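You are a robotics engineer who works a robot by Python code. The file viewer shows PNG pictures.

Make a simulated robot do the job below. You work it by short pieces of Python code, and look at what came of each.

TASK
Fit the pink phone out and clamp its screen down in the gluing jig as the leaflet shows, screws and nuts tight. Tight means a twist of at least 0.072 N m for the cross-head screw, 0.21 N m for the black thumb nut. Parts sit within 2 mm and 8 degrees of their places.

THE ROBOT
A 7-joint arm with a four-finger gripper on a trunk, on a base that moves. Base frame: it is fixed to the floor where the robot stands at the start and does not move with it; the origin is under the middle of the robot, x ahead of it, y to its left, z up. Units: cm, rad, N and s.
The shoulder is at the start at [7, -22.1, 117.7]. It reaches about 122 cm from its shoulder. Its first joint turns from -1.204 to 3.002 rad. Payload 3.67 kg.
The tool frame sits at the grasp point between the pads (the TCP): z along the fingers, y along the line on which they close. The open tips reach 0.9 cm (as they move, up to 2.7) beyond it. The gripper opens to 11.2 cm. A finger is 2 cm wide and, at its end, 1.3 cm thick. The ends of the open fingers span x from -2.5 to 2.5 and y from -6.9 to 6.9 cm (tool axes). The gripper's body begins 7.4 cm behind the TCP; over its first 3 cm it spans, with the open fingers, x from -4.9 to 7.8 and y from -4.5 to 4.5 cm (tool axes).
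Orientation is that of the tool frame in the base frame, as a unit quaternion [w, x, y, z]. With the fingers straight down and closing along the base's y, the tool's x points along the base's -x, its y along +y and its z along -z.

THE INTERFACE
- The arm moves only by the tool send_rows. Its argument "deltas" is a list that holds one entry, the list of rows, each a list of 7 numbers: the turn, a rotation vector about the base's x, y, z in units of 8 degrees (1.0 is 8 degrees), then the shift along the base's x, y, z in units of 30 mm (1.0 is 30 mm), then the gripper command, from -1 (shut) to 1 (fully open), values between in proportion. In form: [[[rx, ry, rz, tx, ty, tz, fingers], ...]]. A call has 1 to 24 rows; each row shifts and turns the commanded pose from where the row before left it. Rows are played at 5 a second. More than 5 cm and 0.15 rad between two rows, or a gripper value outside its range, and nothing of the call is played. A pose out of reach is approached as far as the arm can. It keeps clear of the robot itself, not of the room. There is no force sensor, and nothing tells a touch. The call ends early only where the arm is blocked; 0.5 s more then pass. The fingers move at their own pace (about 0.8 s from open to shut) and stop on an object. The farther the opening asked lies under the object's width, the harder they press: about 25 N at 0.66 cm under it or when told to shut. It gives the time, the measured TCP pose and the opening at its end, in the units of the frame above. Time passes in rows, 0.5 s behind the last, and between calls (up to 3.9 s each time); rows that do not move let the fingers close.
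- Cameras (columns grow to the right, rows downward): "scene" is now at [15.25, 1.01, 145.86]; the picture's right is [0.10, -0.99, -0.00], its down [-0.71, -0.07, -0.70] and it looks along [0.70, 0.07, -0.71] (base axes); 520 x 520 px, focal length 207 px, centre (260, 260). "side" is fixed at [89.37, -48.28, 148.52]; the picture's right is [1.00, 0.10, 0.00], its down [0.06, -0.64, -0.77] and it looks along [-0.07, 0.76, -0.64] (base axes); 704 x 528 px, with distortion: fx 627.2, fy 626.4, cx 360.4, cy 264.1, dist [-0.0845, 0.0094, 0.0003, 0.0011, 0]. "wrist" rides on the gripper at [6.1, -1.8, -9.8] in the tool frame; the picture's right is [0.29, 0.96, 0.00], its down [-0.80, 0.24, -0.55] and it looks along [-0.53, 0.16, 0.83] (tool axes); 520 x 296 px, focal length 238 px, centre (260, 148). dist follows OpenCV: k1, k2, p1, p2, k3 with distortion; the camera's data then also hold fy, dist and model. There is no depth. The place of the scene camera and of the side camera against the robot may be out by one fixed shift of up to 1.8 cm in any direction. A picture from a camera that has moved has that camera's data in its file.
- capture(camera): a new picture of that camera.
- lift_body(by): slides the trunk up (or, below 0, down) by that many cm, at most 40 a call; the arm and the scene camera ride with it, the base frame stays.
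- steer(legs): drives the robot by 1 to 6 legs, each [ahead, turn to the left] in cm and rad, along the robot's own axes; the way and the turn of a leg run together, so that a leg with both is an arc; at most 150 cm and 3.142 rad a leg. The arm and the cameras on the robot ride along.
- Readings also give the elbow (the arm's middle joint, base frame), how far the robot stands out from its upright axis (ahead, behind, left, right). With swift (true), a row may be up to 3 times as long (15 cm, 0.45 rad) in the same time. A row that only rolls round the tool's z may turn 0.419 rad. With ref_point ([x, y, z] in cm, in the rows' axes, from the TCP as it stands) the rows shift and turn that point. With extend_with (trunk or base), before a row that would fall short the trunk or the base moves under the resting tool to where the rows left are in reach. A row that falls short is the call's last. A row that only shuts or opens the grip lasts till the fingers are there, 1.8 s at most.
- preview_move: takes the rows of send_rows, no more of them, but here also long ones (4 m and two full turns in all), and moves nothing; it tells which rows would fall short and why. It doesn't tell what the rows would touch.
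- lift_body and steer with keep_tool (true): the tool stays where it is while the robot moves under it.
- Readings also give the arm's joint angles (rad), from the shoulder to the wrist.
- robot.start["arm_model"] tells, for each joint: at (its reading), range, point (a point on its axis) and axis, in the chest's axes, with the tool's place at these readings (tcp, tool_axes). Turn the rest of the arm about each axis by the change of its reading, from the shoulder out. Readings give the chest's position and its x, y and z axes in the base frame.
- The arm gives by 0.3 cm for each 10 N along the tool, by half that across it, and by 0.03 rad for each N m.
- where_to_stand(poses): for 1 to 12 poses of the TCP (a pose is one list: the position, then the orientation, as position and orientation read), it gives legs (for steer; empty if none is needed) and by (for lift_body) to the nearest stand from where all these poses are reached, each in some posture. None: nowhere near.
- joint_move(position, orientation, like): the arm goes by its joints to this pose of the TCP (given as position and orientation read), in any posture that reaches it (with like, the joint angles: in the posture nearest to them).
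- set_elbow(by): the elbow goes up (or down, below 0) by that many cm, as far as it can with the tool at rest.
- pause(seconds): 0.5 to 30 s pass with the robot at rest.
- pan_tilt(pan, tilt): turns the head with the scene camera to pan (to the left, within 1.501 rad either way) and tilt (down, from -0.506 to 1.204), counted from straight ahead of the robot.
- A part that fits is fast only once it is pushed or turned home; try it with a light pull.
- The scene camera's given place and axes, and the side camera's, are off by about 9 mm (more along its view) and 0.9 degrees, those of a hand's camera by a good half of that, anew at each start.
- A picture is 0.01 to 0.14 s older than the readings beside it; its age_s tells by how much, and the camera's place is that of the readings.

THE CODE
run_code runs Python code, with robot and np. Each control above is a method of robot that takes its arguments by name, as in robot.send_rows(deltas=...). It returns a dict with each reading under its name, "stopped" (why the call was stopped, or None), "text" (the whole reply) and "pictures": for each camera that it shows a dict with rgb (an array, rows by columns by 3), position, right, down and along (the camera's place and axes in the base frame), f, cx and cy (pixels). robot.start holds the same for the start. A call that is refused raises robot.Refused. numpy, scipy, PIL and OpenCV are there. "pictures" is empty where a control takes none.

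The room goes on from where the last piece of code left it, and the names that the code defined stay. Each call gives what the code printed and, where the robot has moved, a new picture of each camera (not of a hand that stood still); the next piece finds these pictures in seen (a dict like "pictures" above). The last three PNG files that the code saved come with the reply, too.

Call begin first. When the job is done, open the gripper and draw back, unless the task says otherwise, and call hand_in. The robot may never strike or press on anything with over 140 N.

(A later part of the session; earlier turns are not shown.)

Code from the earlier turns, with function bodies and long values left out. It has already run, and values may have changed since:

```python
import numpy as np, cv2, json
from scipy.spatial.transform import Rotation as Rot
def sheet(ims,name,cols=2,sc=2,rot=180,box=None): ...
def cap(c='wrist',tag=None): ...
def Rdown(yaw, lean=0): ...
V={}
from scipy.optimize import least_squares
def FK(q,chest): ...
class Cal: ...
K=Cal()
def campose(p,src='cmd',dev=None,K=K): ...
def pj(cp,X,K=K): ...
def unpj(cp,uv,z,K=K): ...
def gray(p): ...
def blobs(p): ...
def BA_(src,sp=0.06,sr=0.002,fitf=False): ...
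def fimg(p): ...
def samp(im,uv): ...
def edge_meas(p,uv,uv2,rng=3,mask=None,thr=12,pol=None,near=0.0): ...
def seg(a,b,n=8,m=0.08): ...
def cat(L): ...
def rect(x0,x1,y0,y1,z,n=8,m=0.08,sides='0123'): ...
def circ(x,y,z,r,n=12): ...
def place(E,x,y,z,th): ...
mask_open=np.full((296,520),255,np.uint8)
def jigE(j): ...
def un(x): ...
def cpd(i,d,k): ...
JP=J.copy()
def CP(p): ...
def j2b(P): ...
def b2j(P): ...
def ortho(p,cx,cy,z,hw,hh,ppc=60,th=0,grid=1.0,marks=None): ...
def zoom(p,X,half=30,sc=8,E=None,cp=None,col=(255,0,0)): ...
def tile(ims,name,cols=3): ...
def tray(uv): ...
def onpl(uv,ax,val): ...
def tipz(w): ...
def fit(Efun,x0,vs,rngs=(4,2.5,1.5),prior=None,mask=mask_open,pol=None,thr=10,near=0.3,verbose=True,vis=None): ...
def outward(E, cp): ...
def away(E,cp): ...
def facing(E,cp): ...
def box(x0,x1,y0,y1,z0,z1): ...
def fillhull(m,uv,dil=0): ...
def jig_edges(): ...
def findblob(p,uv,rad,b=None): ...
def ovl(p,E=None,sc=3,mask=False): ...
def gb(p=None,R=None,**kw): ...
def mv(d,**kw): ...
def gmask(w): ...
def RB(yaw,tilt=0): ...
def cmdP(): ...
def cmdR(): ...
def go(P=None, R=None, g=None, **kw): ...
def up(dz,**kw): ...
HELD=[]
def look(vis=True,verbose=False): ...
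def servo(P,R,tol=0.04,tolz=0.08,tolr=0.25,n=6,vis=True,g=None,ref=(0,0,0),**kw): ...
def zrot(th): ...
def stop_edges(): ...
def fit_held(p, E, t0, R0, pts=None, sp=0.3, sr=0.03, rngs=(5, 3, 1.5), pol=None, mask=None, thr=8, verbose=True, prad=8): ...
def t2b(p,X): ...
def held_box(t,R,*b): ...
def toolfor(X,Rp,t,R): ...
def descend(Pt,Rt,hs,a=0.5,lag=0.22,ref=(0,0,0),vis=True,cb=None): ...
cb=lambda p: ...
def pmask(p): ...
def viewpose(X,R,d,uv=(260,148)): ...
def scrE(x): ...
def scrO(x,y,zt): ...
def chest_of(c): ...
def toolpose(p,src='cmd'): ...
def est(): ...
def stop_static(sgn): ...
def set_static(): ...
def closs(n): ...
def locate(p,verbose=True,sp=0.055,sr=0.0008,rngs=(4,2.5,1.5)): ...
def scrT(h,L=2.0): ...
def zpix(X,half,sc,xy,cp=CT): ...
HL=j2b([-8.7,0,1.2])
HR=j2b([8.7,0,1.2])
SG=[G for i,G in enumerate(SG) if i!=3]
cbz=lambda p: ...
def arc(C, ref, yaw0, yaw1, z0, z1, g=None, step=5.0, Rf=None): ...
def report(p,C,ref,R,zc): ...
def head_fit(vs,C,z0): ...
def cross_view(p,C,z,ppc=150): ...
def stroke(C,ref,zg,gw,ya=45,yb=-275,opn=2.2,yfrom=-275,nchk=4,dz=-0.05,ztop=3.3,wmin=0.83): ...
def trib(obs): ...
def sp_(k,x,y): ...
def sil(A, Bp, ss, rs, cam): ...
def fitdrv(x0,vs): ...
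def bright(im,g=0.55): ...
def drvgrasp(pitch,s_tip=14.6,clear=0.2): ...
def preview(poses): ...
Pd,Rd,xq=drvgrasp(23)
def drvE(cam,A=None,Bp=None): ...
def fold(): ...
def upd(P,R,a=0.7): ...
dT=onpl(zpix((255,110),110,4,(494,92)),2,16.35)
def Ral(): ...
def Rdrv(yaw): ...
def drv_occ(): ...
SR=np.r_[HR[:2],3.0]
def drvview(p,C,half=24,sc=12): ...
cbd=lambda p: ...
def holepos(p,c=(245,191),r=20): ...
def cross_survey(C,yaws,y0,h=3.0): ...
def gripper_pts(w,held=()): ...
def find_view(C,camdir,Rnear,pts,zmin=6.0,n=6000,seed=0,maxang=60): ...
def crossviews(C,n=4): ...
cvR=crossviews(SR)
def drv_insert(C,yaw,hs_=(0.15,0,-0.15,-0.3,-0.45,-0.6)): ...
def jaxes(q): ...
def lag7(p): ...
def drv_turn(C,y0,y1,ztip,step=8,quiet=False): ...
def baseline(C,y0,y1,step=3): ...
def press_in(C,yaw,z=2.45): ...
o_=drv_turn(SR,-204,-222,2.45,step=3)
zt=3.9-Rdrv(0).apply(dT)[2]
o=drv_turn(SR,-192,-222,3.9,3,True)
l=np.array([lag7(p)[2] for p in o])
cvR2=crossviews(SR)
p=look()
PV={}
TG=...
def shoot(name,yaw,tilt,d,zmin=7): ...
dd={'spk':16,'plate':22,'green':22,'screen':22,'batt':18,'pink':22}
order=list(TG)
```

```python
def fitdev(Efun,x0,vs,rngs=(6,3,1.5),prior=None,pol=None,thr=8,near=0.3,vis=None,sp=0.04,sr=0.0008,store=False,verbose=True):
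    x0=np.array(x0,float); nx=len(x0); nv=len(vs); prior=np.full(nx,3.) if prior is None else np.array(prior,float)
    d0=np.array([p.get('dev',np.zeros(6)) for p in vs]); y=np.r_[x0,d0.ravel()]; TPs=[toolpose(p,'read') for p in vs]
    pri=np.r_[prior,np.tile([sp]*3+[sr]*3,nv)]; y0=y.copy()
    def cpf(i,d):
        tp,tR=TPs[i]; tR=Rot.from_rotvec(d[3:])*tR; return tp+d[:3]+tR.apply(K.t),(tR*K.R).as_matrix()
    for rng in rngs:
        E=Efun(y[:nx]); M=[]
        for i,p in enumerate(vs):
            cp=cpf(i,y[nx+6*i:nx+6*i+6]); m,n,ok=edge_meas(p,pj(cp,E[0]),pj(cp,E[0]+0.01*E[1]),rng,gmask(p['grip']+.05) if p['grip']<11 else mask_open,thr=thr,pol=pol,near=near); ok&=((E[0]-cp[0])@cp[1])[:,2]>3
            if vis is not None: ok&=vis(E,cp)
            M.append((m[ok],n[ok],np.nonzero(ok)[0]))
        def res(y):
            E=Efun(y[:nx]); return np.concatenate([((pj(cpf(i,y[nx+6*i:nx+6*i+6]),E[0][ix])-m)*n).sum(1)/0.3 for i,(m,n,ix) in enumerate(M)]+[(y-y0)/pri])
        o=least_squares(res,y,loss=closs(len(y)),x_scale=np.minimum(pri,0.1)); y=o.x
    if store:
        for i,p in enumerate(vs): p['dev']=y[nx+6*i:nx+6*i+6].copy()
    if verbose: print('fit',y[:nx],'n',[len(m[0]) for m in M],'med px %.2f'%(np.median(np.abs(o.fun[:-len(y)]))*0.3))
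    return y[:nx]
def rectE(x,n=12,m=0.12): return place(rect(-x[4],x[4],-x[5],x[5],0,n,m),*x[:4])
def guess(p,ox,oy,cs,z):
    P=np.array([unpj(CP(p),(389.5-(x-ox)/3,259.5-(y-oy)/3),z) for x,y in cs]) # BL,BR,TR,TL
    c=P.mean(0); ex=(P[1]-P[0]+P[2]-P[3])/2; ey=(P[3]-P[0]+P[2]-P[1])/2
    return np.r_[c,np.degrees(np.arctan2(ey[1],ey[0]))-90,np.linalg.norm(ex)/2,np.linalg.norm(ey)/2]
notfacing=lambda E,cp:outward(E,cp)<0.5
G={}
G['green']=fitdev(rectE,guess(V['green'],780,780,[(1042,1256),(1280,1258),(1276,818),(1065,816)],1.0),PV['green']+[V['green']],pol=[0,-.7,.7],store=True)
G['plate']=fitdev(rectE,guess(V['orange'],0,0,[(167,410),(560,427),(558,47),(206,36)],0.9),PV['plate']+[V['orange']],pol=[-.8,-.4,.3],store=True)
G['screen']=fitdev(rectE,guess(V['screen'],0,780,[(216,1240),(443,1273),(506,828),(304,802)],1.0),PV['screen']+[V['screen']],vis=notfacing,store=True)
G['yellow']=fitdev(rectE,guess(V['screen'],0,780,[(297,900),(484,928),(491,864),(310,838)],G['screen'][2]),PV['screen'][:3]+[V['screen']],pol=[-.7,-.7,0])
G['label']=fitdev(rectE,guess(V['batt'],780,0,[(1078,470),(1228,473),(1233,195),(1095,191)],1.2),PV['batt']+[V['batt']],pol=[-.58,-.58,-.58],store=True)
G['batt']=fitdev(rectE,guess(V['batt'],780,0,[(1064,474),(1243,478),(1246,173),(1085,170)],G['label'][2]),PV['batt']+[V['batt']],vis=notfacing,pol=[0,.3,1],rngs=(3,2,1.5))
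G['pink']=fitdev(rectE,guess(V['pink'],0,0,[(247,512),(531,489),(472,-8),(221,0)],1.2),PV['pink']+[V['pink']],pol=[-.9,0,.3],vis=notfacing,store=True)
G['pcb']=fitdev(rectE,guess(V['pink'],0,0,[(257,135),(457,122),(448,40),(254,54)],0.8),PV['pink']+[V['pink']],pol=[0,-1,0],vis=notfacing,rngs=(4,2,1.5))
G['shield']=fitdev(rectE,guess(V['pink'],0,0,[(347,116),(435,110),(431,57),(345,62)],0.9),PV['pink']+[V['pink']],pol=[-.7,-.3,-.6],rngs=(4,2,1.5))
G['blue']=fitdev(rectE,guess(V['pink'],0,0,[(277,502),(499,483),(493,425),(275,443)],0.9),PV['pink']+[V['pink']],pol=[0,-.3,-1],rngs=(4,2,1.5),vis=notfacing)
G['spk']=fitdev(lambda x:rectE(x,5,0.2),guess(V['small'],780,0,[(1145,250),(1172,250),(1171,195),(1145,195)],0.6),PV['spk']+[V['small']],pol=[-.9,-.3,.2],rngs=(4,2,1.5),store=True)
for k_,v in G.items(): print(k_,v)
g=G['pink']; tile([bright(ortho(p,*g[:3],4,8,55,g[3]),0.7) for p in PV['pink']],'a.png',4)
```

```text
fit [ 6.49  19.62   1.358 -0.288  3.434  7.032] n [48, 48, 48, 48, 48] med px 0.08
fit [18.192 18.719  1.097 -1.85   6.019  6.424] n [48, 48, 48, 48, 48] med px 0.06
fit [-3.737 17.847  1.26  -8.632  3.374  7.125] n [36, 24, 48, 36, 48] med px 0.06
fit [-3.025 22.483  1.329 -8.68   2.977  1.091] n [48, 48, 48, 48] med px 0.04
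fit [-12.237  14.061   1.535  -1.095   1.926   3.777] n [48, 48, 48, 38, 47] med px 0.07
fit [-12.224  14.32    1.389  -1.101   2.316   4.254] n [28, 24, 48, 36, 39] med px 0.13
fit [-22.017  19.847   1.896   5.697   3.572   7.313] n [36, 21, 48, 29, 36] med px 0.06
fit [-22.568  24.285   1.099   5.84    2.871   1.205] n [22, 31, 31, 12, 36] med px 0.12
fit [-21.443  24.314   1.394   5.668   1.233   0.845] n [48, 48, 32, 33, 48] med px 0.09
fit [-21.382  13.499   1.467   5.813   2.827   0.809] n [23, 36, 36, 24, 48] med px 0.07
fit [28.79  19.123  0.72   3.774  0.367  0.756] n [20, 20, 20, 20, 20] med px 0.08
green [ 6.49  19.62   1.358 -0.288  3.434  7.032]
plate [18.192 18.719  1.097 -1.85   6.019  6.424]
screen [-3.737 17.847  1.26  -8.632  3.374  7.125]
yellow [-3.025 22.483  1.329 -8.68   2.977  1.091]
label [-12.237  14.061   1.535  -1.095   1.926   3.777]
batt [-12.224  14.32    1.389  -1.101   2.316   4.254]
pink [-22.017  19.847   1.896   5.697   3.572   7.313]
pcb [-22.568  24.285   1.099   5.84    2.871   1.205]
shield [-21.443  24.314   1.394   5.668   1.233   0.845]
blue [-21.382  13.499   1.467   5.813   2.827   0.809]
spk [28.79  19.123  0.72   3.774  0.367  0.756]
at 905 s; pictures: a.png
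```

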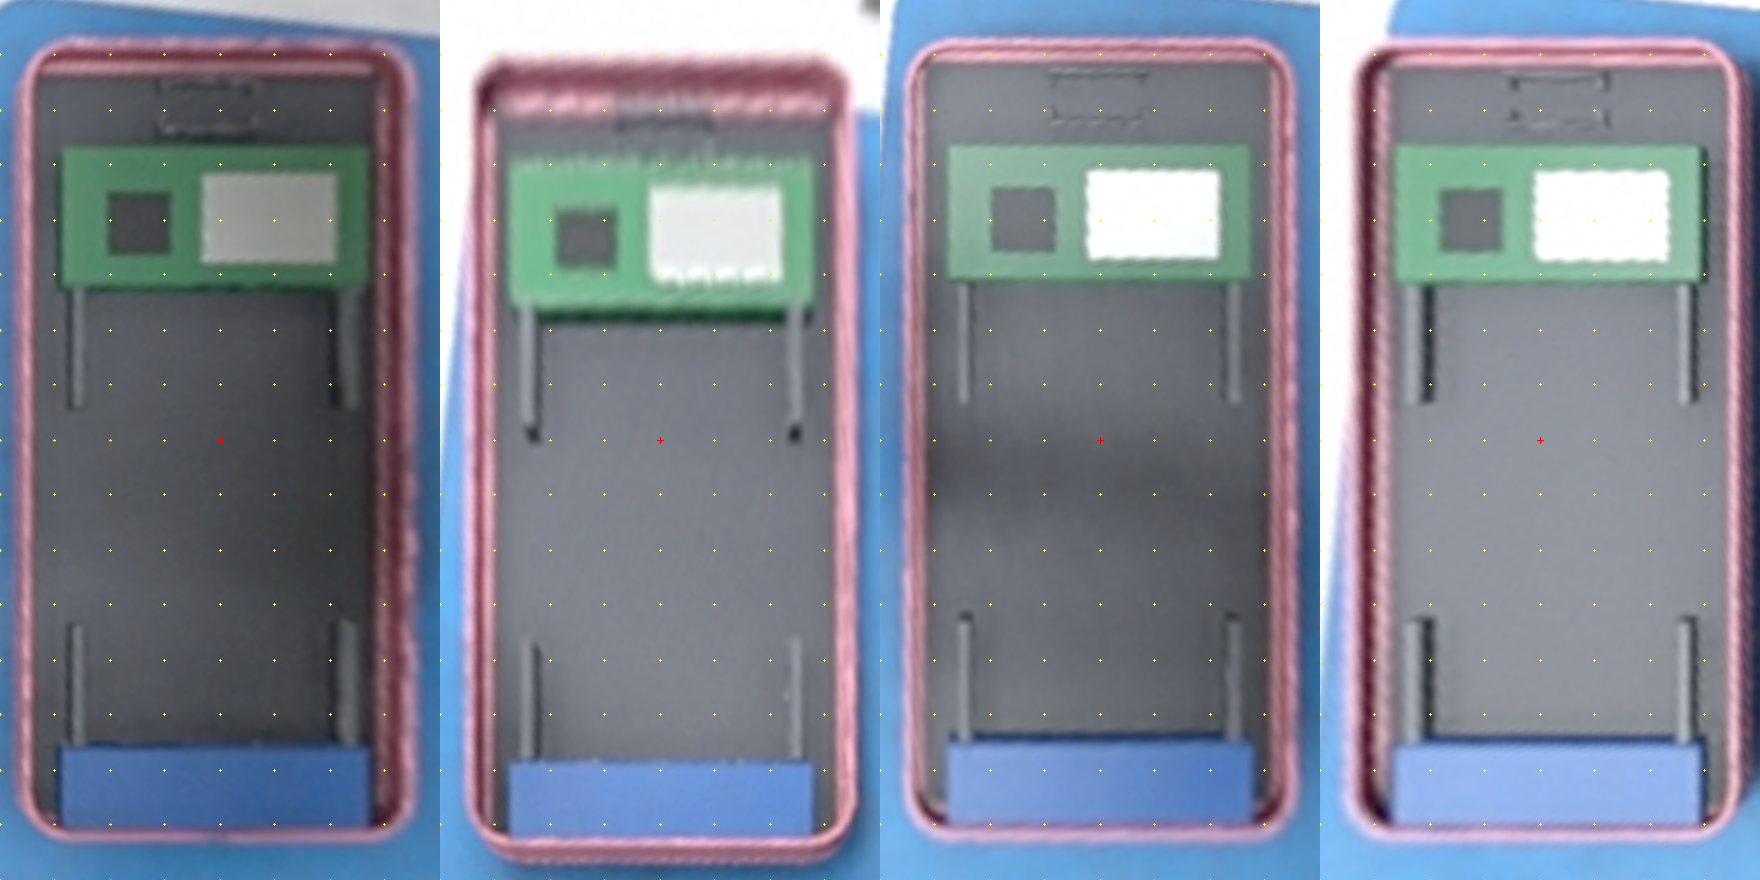

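```python
vp=PV['pink']+[V['pink'],PV['batt'][1],PV['batt'][3]]
for p in vp: 
    if 'P' in p: locate(p,False)
PK=[-0.75,0.65,0.1]
G['pink']=fitdev(rectE,np.r_[G['pink'][:2],1.75,G['pink'][3:]],vp,pol=PK,vis=notfacing,store=True,rngs=(4,2.5,1.5))
g=G['pink']
zb=fit(lambda x:place(rect(-g[4],g[4],-g[5],g[5],0,12,0.12),g[0],g[1],x[0],g[3]),[0.9],vp,pol=PK,vis=lambda E,cp:outward(E,cp)>3,thr=4)
def inframe(E,g=None): g=G['pink'] if g is None else g; return place(E,g[0],g[1],g[2],g[3])
def subrect(x0,pol,vis=None,vs=None,rngs=(3,2,1.5),thr=8,sides='0123'):
    return fit(lambda x:inframe(rect(x[0],x[1],x[2],x[3],x[4],8,0.15,sides)),x0,vs or vp,pol=pol,vis=vis,rngs=rngs,thr=thr)
print('shield'); F_sh=subrect([-.2,2.2,3.5,5.2,-0.4],[-.7,-.3,-.6])
print('pcb'); F_pcb=subrect([-2.85,2.85,3.1,5.6,-0.45],[0.4,-1,0.4],notfacing)
print('blue'); F_bl=subrect([-2.85,2.85,-7,-5.6,-0.35],[0.4,0.2,-1],notfacing,sides='123')
tile([bright(ortho(p,g[0],g[1],g[2],4,8,55,g[3]),0.7) for p in PV['pink']],'a.png',4)
```

```text
fit [-21.989  19.821   1.74    5.656   3.612   7.371] n [36, 36, 48, 36, 36, 12, 16] med px 0.08
fit [1.647] n [12, 9, 0, 12, 0, 12, 7] med px 0.39
shield
fit [-0.24   2.2    3.296  4.937 -0.129] n [32, 32, 32, 32, 32, 32, 0] med px 0.10
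pcb
fit [-2.813  2.781  2.908  5.41  -0.066] n [16, 24, 32, 16, 24, 8, 0] med px 0.13
blue
fit [-2.789  2.785 -6.854 -5.687 -0.034] n [2, 12, 4, 2, 12, 3, 2] med px 0.14
at 905 s; pictures: a.png
```

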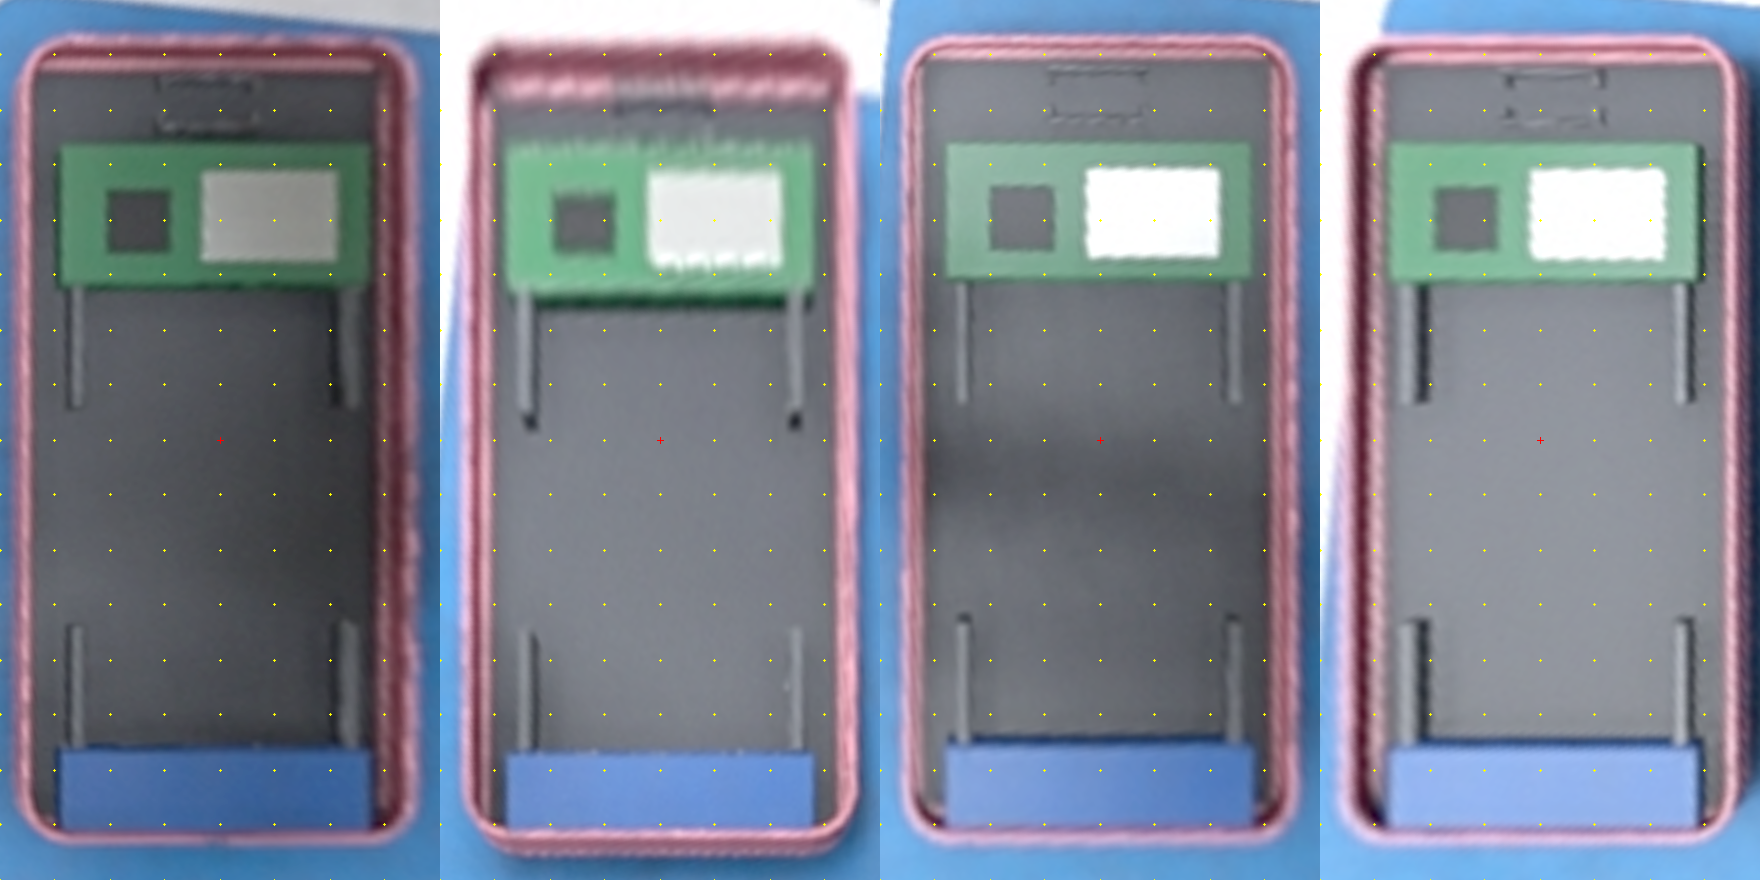

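```python
def reset_dev(p):
    if 'occ' not in p: p['occ']=[]
    locate(p,False)
for p in vp: reset_dev(p)
def frame_groups(f):
    # f: a,b (rim half sizes), shield x0 x1 y0 y1 z, pcb hx y0 y1 z, blue y z  (z below rim top)
    return [(rect(-f[0],f[0],-f[1],f[1],0,14,0.1),PK,'away'),(rect(f[2],f[3],f[4],f[5],f[6],6,0.15),[-.7,-.3,-.6],'any'),
            (rect(-f[7],f[7],f[8],f[9],f[10],7,0.15),[0.45,-0.85,0.3],'away'),(rect(-f[7],f[7],-6.4,f[11],f[12],8,0.15,'2'),[0.5,0.2,-0.85],'away')]
def pack(gs):
    E=cat([g[0] for g in gs]); pol=np.vstack([np.tile(g[1],(len(g[0][0]),1)) for g in gs]); anyv=np.concatenate([np.full(len(g[0][0]),g[2]=='any') for g in gs]); return E,pol,anyv
f0=np.array([3.58,7.32,-0.24,2.2,3.3,4.94,-0.2,2.8,2.9,5.41,-0.3,-5.65,-0.25])
_,polF,anyF=pack(frame_groups(f0))
visF=lambda E,cp:anyF|(outward(E,cp)<0.5)
for z0 in (1.6,1.85):
    x=fitdev(lambda x:place(pack(frame_groups(x[4:]))[0],*x[:4]),np.r_[G['pink'][:2],z0,G['pink'][3],f0],vp,pol=polF,vis=visF,rngs=(4,3,2,1.5),sp=0.05)
x=fitdev(lambda x:place(pack(frame_groups(x[4:]))[0],*x[:4]),x,vp,pol=polF,vis=visF,rngs=(2,1.5),sp=0.05,store=True)
FP=x[:4].copy(); FF=x[4:].copy()
E=place(pack(frame_groups(FF))[0],*FP)[0]
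tile([bright(zoom(p,FP[:3],95,5,E,col=(255,255,0)),0.7) for p in PV['pink']],'a.png',2)
```

```text
fit [-21.99   19.819   1.73    5.704   3.617   7.372  -0.231   2.209   3.297   4.943  -0.118   2.804   2.892   5.415  -0.044  -5.658  -0.081] n [79, 95, 108, 80, 94, 48, 19] med px 0.09
fit [-21.99   19.819   1.73    5.704   3.617   7.372  -0.231   2.209   3.297   4.943  -0.118   2.804   2.892   5.415  -0.044  -5.658  -0.081] n [79, 95, 108, 80, 94, 48, 19] med px 0.09
fit [-21.99   19.819   1.73    5.704   3.617   7.372  -0.231   2.209   3.297   4.943  -0.118   2.804   2.892   5.415  -0.044  -5.658  -0.081] n [79, 95, 108, 80, 94, 48, 19] med px 0.09
at 905 s; pictures: a.png
```

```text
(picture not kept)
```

```python
FR=np.array([-21.99,19.82,1.87]); FTH=5.70
FF=np.array([3.585,7.335,-0.231,2.209,3.297,4.943,-0.258,2.78,2.92,5.39,-0.25,-5.68,-0.25])
def frameE(): return pack(frame_groups(FF))
gF=FR+zrot(FTH).apply([0,-3.3,0]); Rg=RB(FTH)
up(4); go([10,12,13],RB(-135),g=8.6); go([gF[0],gF[1],11],Rg)
def held_vis(E,anyv,t,R):
    X=R.apply(E[0])+t; T=R.apply(E[1]); n=np.cross(T,R.apply([0,0,1.])); v=((K.t-X)*n).sum(1)<0.5
    return anyv|v
def fit_part(p,model,t0,R0,**kw):
    E,pol,anyv=model; v=held_vis(E,anyv,t0,R0); return fit_held(p,(E[0][v],E[1][v]),t0,R0,pol=pol[v],**kw)
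def rel(p,X,Rp): return p['R'].inv().apply(np.array(X)-p['P']),p['R'].inv()*Rp
p=servo([gF[0],gF[1],5.5],Rg,tol=0.1,tolr=0.3)
t_,R_=fit_part(p,frameE(),*rel(p,FR,zrot(FTH)),sp=0.1,sr=0.003)
tile([ovl(p,t2b(p,p['hE']),3,True)],'a.png',1)
```

```text
servo 4 OK P [-21.671  16.548   5.48 ] e [-0.009  0.012 -0.02 ] er [-0.099 -0.214  0.176] n 0 grip 8.62
held t [-3.313  0.069  3.603] dt [-0.018  0.073 -0.   ] dr [ 0.075  0.15  -0.028] n 95 0 med 0.19
at 918 s; pictures: scene, wrist, side, a.png
```

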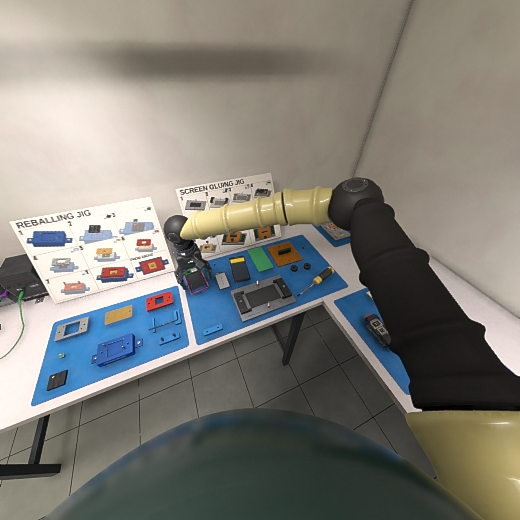

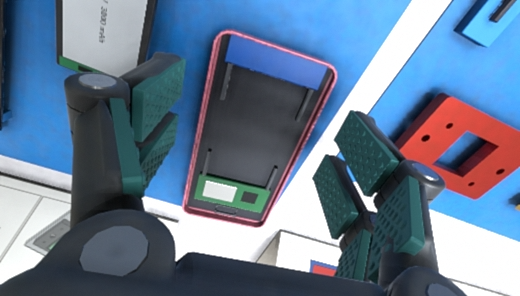

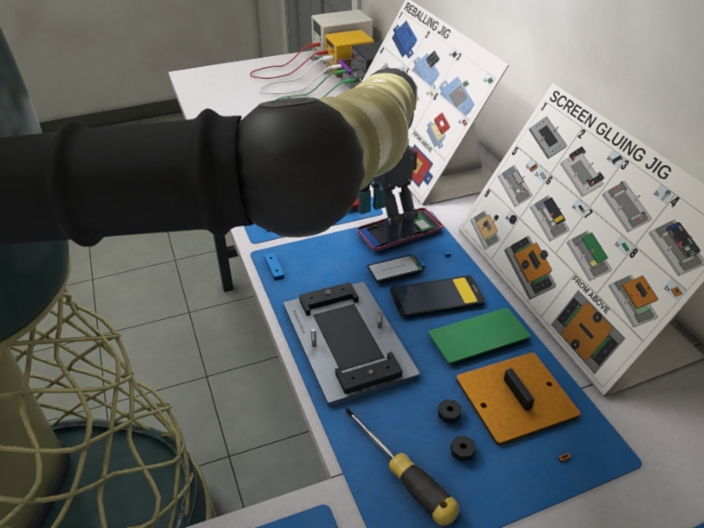

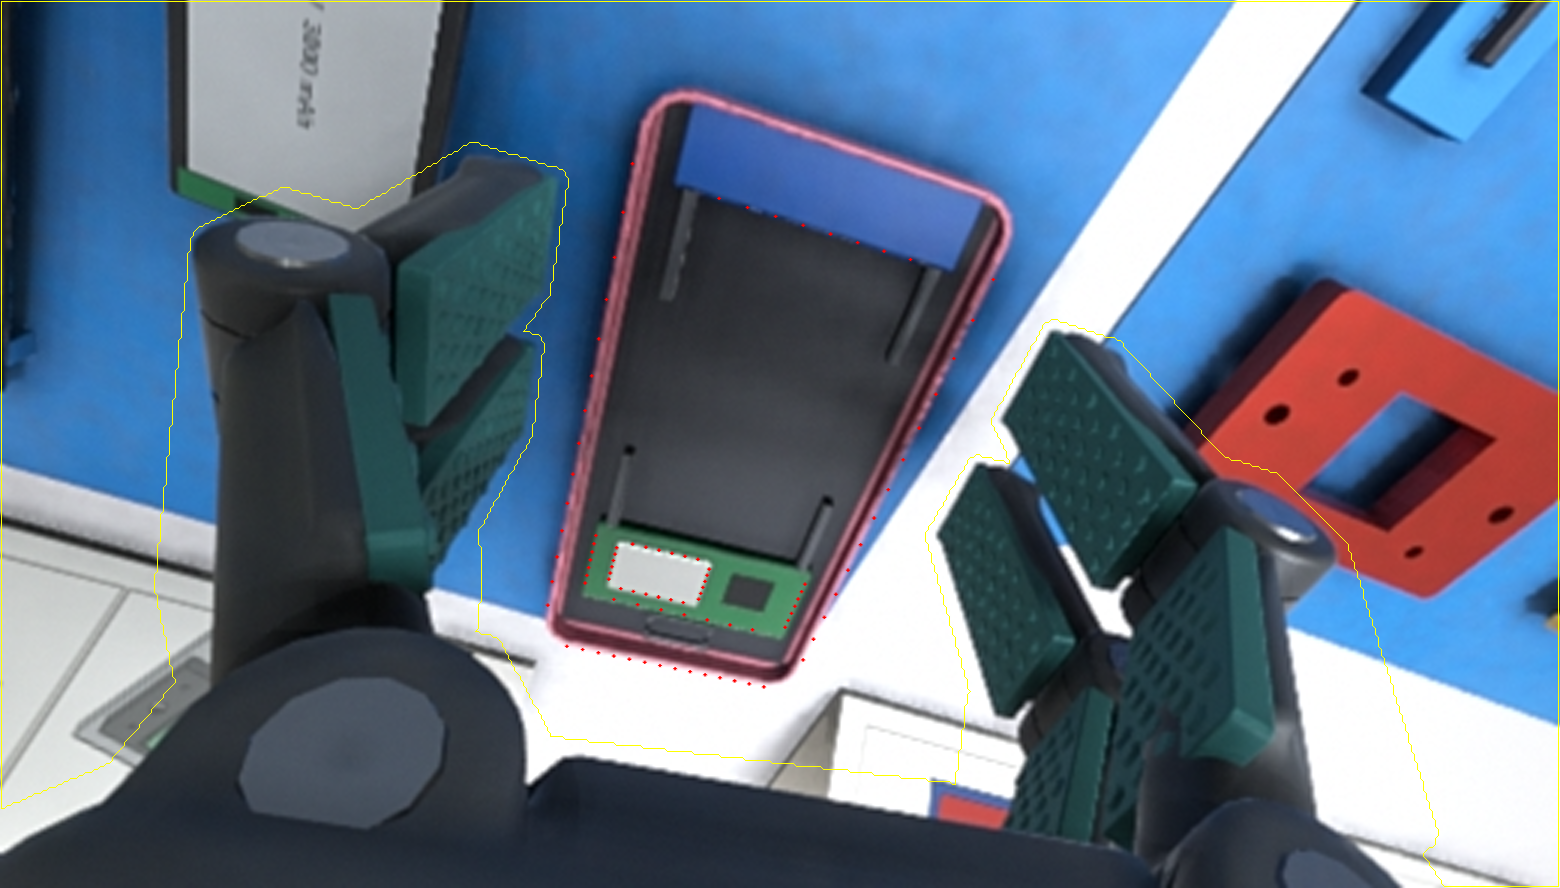

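```python
upd(FR-p['R'].apply(t_),p['R'],0.6)
go([gF[0],gF[1],3.4],Rg,v=0.7); p0=look(False); go(g=7.6,hold=1); go(g=6.65,hold=3); p1=look(False); print(p1['grip'],p1['P'])
up(0.5,v=0.3); up(4.5,v=1); p2=look(False); print(p2['grip'])
ht,hR=fit_part(p2,frameE(),*rel(p1,FR,zrot(FTH)),sp=0.1,sr=0.003)
def tortho(p,t,R,z,hw,hh,ppc=70,c=(0,0),grid=1.0):
    X=t2b(p,t+R.apply([c[0],c[1],z])); ex=p['R'].apply(R.apply([1,0,0])); return ortho(p,*X,hw,hh,ppc,np.degrees(np.arctan2(ex[1],ex[0])),grid)
tile([bright(tortho(q,ht,hR,0,4.5,8,100),0.8) for q in (p1,p2)],'a.png',2)
```

```text
7.14 [-21.659  16.658   3.317]
7.14
held t [-3.268 -0.005  1.486] dt [-0.091 -0.04   0.034] dr [ 0.062  0.141 -0.125] n 82 0 med 0.39
at 923 s; pictures: scene, wrist, side, a.png
```

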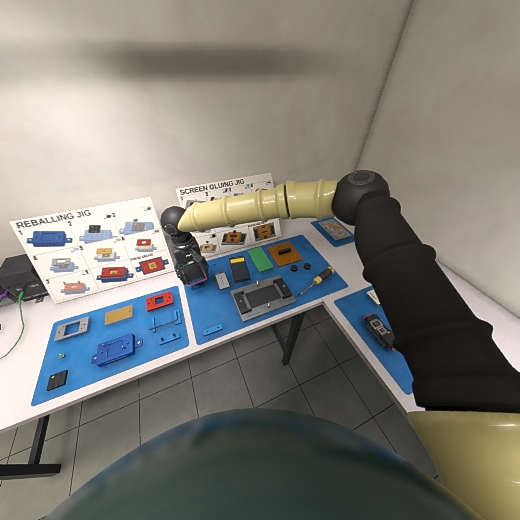

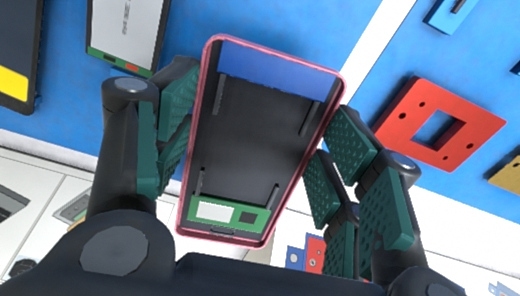

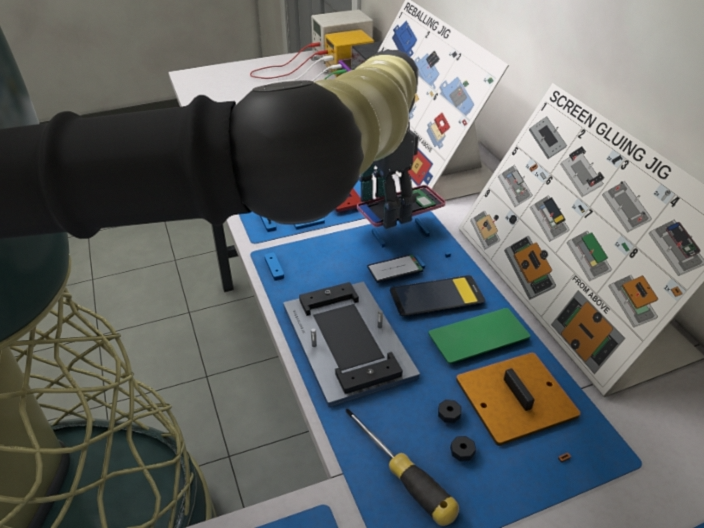

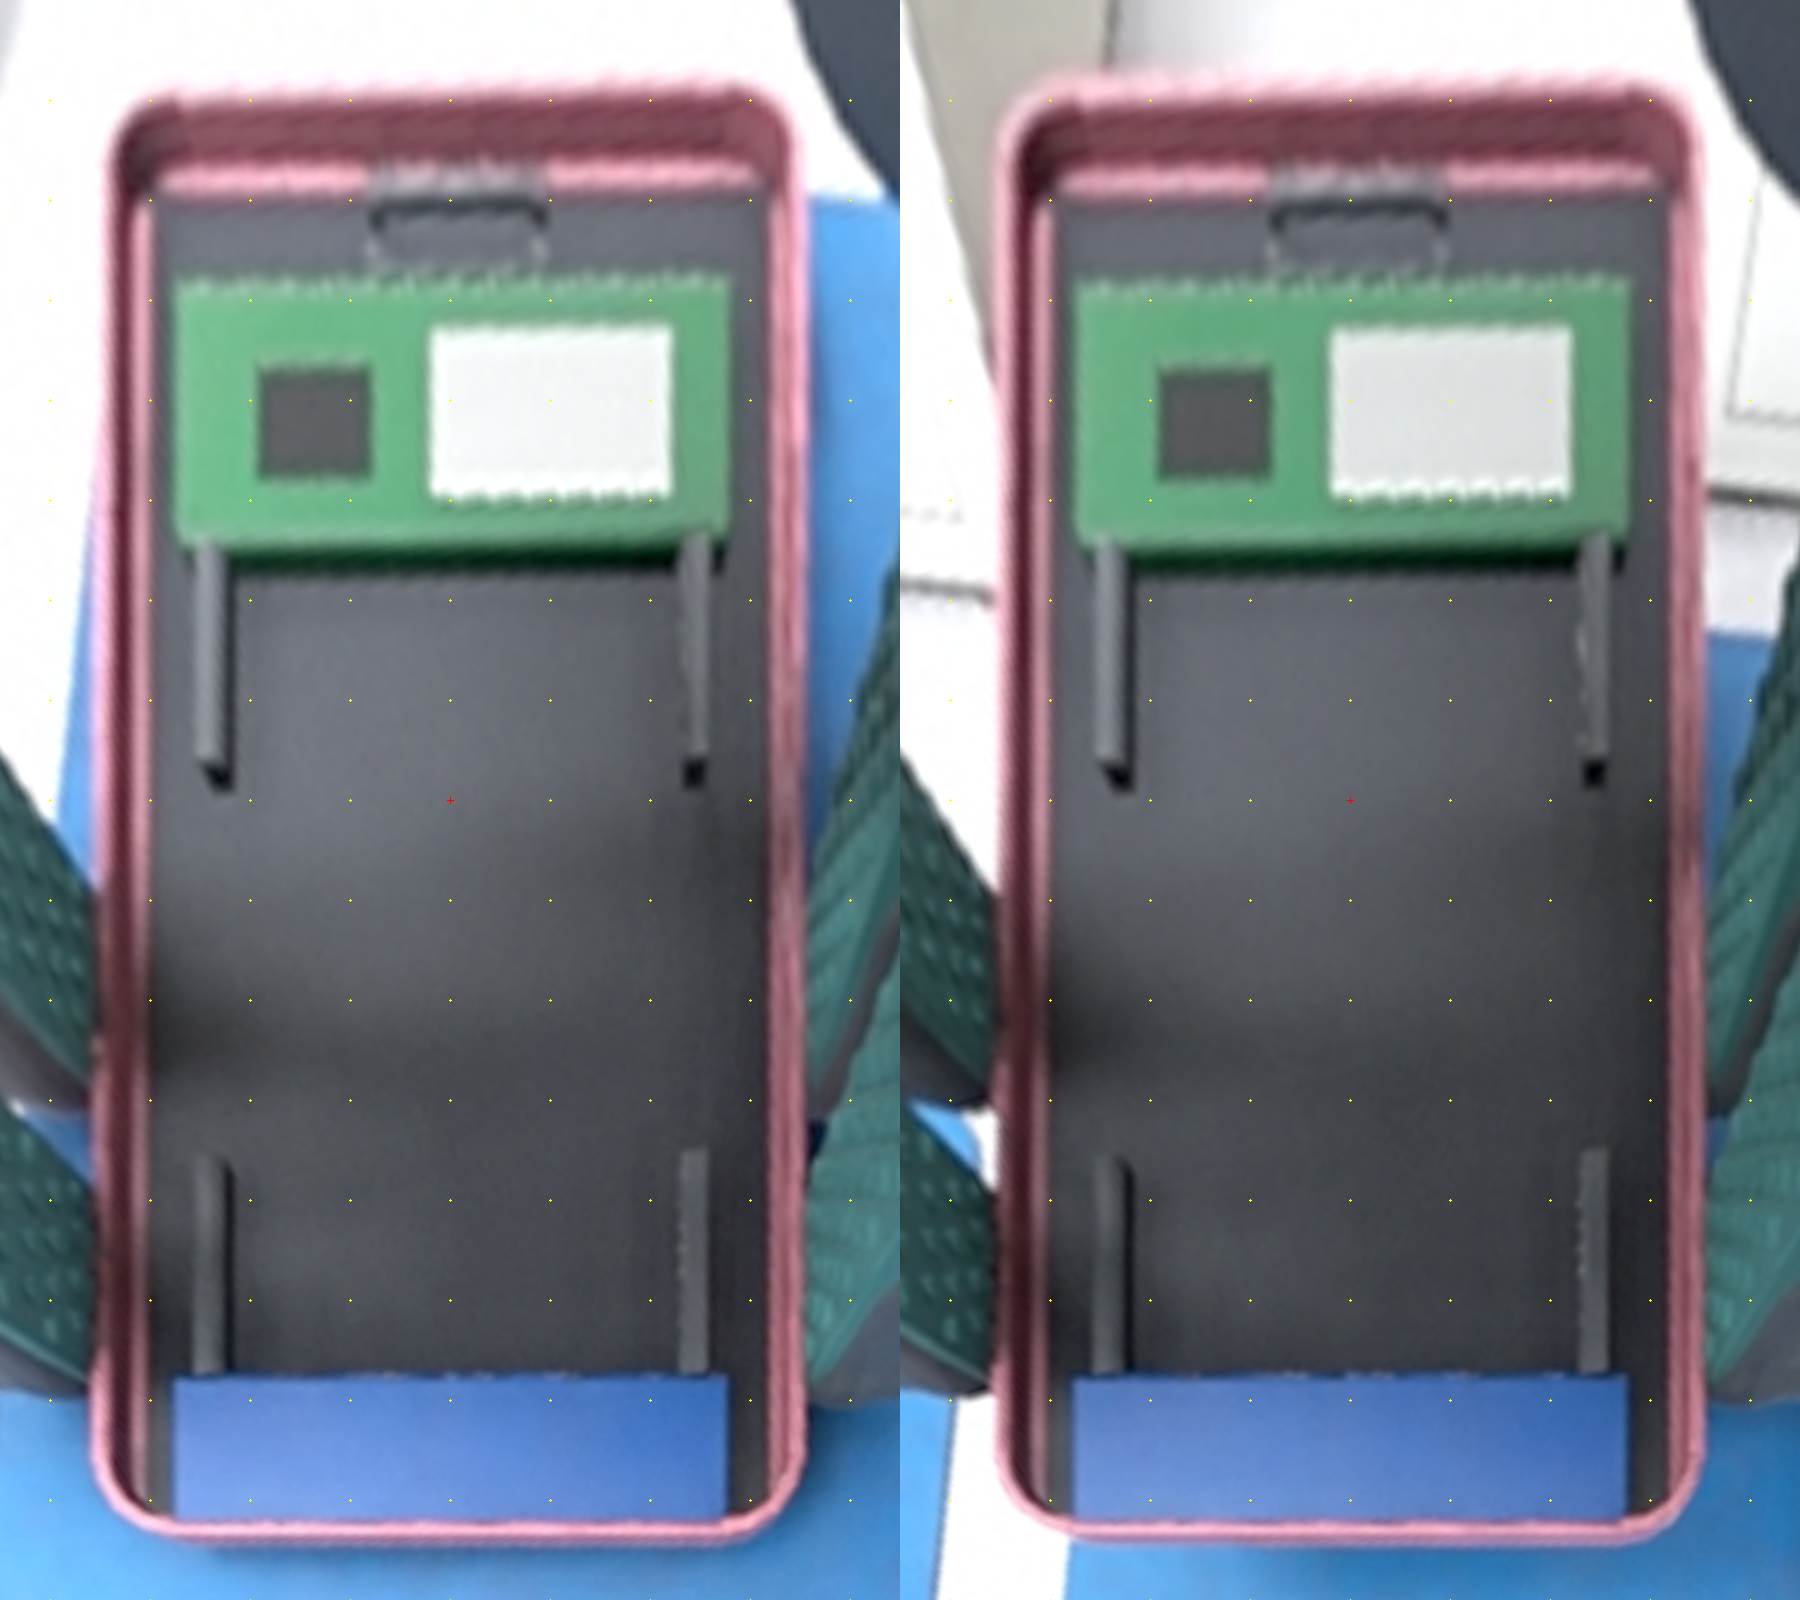

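```python
ht=np.array([-3.185,-0.005,1.51]); hR=hR*zrot(-0.15)
HELD[:]=[held_box(ht,hR,-3.6,3.6,-7.35,7.35,-1.0,0)]
TF=j2b([0,0,1.03]); Pt,Rt=toolfor(TF,zrot(JP[3]-90),ht,hR); print(Pt,np.degrees((Rt*RB(-90).inv()).as_rotvec()))
c=cmdP(); go([c[0],c[1],10]); go([Pt[0],Pt[1],10],Rt,w=0.1)
p=servo(Pt+[0,0,3.9],Rt,tol=0.1,tolr=0.3,ref=ht,v=1)
p=servo(Pt+[0,0,1.6],Rt,tol=0.05,tolr=0.17,ref=ht,v=0.8,n=8)
tile([ovl(p,p['used'],3,True)],'a.png',1)
```

```text
[-3.59   1.218  4.015] [ 0.191 -0.23  -0.677]
servo 1 OK P [-3.594  1.266  7.884] e [ 0.001  0.045 -0.021] er [-0.102 -0.172 -0.009] n 46 grip 7.14
servo 7 OK P [-3.613  1.253  5.679] e [-0.024  0.031  0.063] er [-0.113  0.029 -0.012] n 52 grip 7.14
at 933 s; pictures: scene, wrist, side, a.png
```

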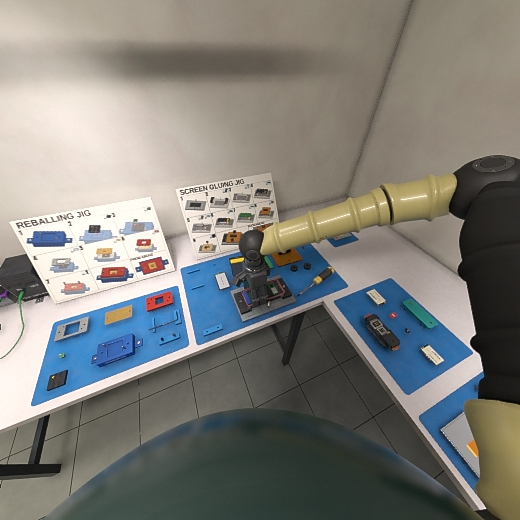

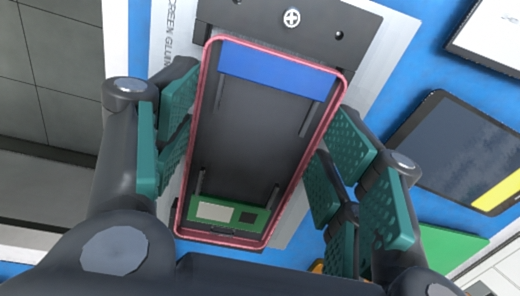

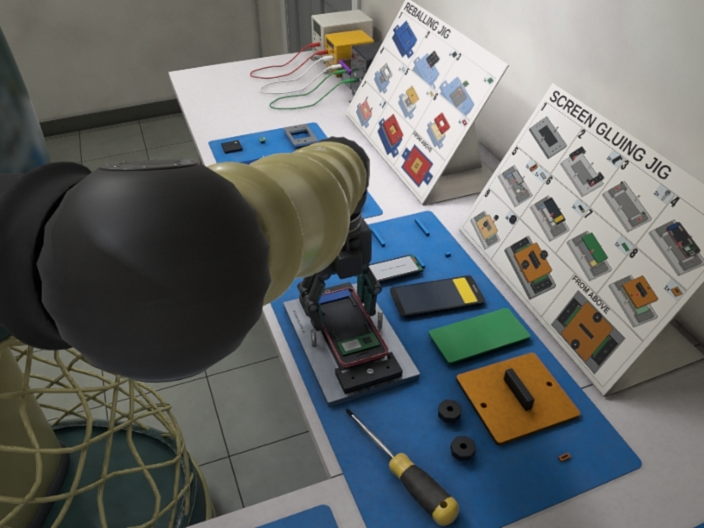

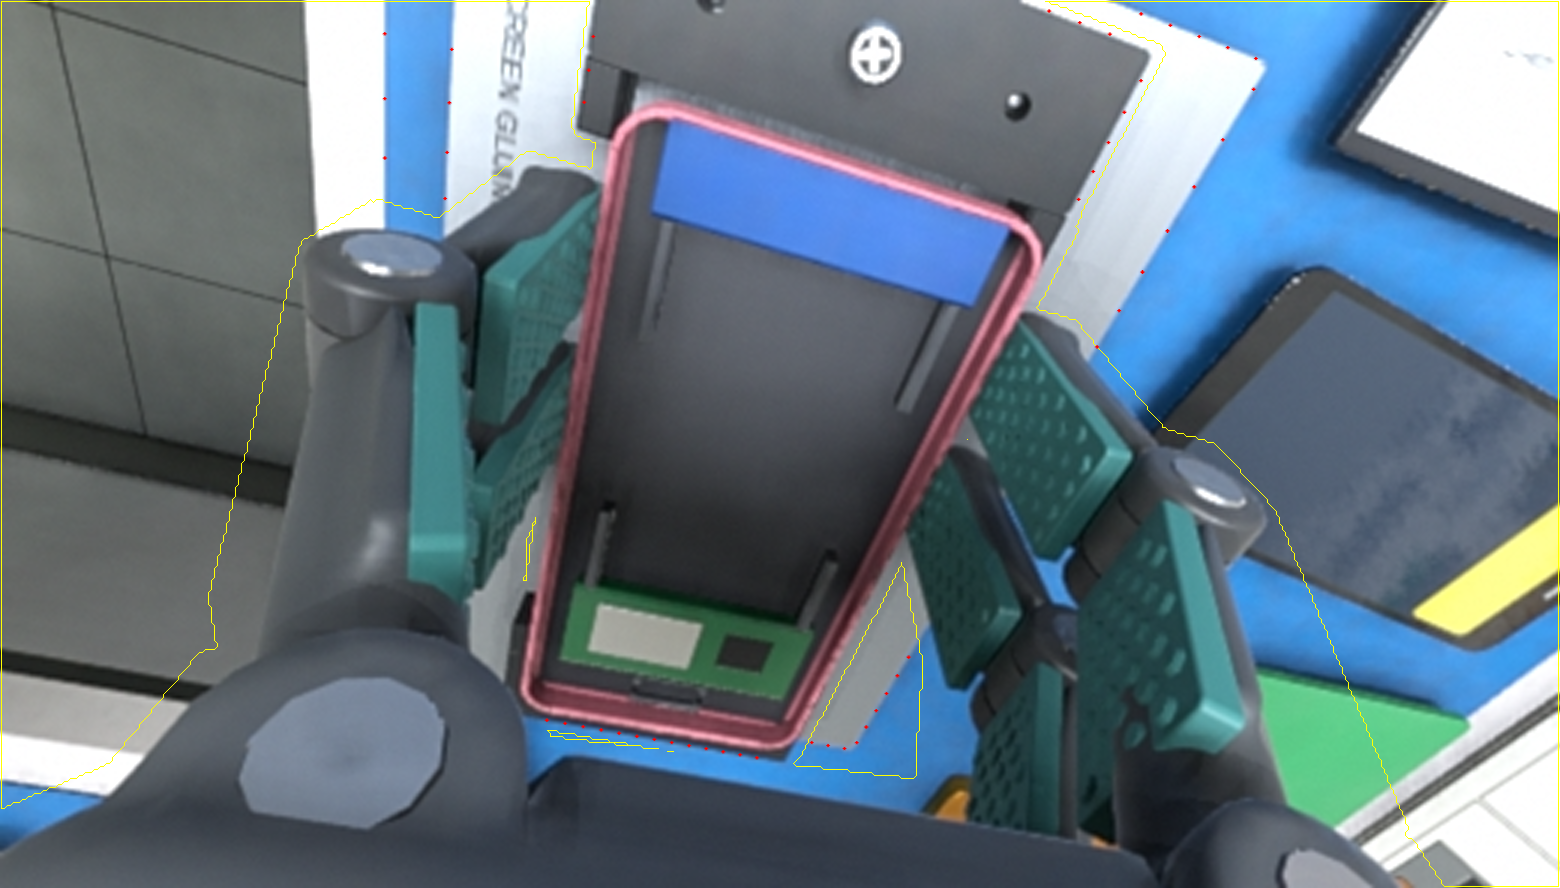

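```python
SG.append(dict(zip('XT',circ(*HL[:2],2.98,0.385,16)),pol=np.tile([-.58,-.58,-.58],(16,1)),rule='away',occ=False))
SG.append(dict(zip('XT',circ(*HR[:2],2.98,0.385,16)),pol=np.tile([-.58,-.58,-.58],(16,1)),rule='away',occ=False))
def shift_of(p,ref,bx):
    x0,y0,x1,y1=bx; a=cv2.resize(gray(ref)[y0:y1,x0:x1],None,fx=4,fy=4,interpolation=cv2.INTER_CUBIC); b=cv2.resize(gray(p)[y0-8:y1+8,x0-8:x1+8],None,fx=4,fy=4,interpolation=cv2.INTER_CUBIC)
    r=cv2.matchTemplate(b,a,cv2.TM_CCOEFF_NORMED); _,mx,_,l=cv2.minMaxLoc(r); return (np.array(l)-32)/4,round(mx,2)
pref=p
cbf=lambda p:print('    in-hand shift far',shift_of(p,pref,(190,198,262,228)),'near',shift_of(p,pref,(214,55,330,105)))
p=descend(Pt,Rt,[1.35,1.2,1.05,0.9,0.7,0.45,0.2,0.05],ref=ht,cb=cbf,lag=0.22,a=0.4)
tile([ovl(p,p['used'],3,True)],'a.png',1)
```

```text
h 1.35 e [-0.022  0.062  0.101] er [-0.058  0.084  0.03 ] n 57 g 7.14
    in-hand shift far (array([0., 0.]), 1.0) near (array([0., 0.]), 1.0)
h 1.20 e [ 0.043 -0.041  0.086] er [0.021 0.111 0.035] n 52 g 7.14
    in-hand shift far (array([0., 0.]), 1.0) near (array([0., 0.]), 1.0)
h 1.05 e [-0.025  0.023 -0.028] er [-0.053  0.133  0.031] n 57 g 7.14
    in-hand shift far (array([0., 0.]), 1.0) near (array([-0.25,  0.  ]), 0.99)
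h 0.90 e [-0.01   0.022  0.098] er [-0.074  0.092 -0.022] n 59 g 7.14
    in-hand shift far (array([0., 0.]), 1.0) near (array([-0.25,  0.  ]), 0.99)
h 0.70 e [-0.068  0.038  0.137] er [0.036 0.012 0.051] n 53 g 7.14
    in-hand shift far (array([0., 0.]), 1.0) near (array([-0.25,  0.  ]), 0.99)
h 0.45 e [-0.009 -0.02   0.109] er [-0.132  0.108  0.078] n 50 g 7.14
    in-hand shift far (array([0., 0.]), 1.0) near (array([0.  , 0.25]), 0.98)
h 0.20 e [-0.014 -0.023  0.13 ] er [-0.05   0.026  0.079] n 46 g 7.14
    in-hand shift far (array([0., 0.]), 1.0) near (array([0.  , 0.25]), 0.98)
h 0.05 e [-0.019 -0.026  0.041] er [-0.074  0.033  0.038] n 46 g 7.14
    in-hand shift far (array([0., 0.]), 1.0) near (array([0.  , 0.25]), 0.98)
at 938 s; pictures: scene, wrist, side, a.png
```

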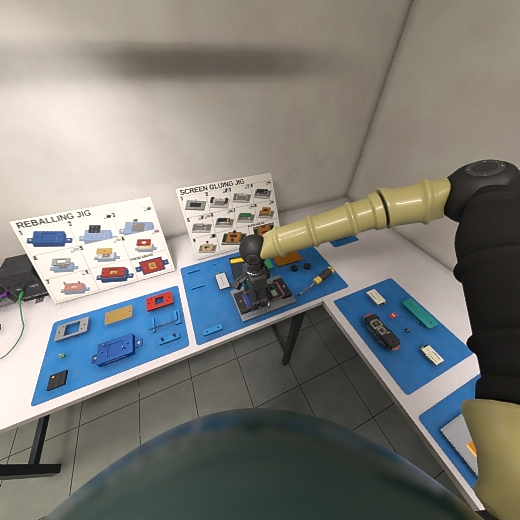

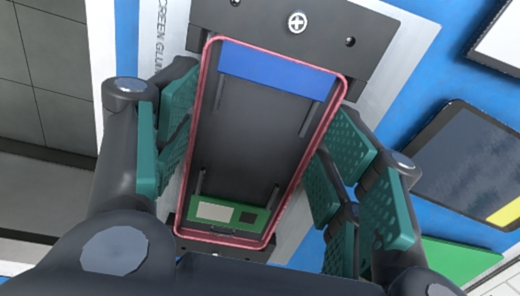

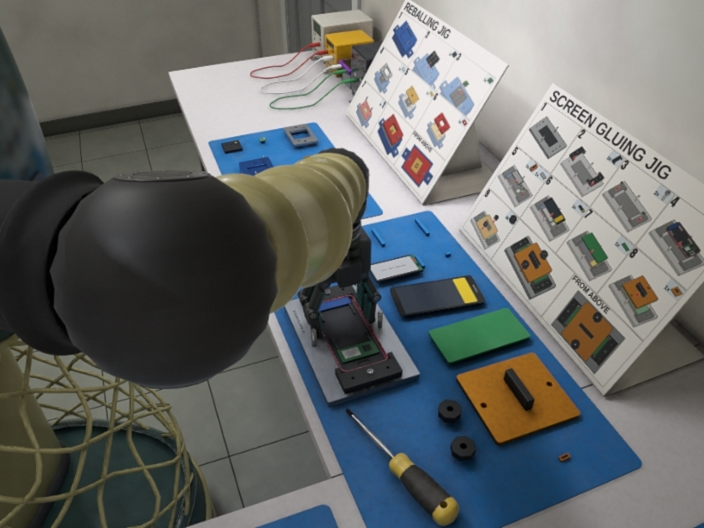

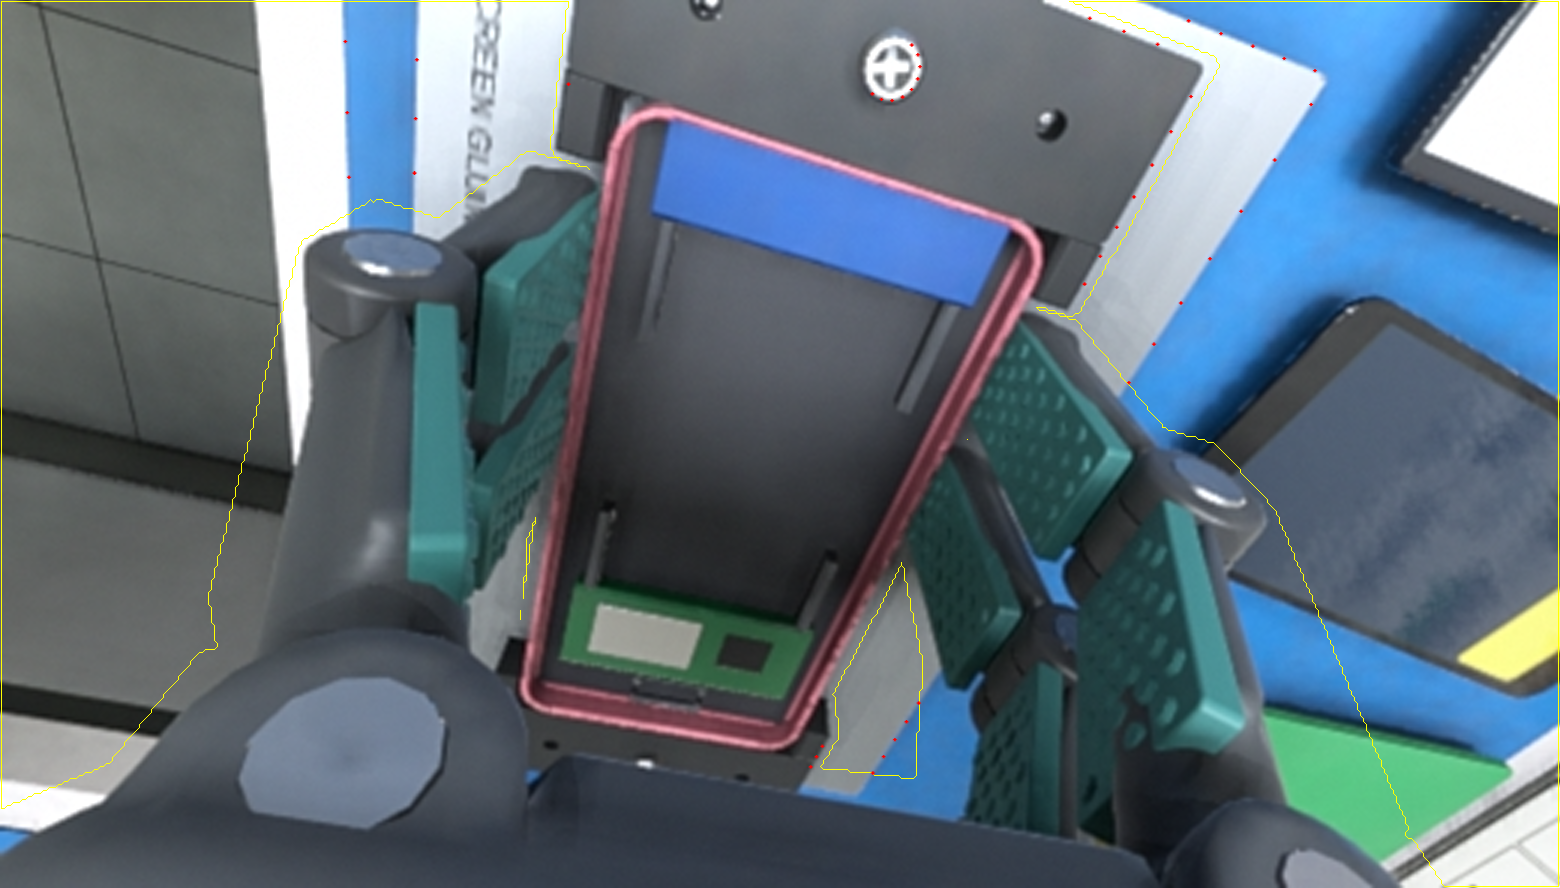

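```python
import inspect
print([ (type(s), (list(s.keys()) if isinstance(s,dict) else len(s))) for s in SG])
p=look(); print(p['P'],p['grip'],len(p['used']))
tile([ovl(p,None,3)],'a.png',1)
```

```text
[(<class 'dict'>, ['X', 'T', 'pol', 'rule', 'occ']), (<class 'dict'>, ['X', 'T', 'pol', 'rule', 'occ']), (<class 'dict'>, ['X', 'T', 'pol', 'rule', 'occ']), (<class 'dict'>, ['X', 'T', 'pol', 'rule', 'occ', 'w']), (<class 'dict'>, ['X', 'T', 'pol', 'rule', 'occ']), (<class 'dict'>, ['X', 'T', 'pol', 'rule', 'occ'])]
[-3.605  1.19   4.108] 7.14 45
at 938 s; pictures: a.png
```

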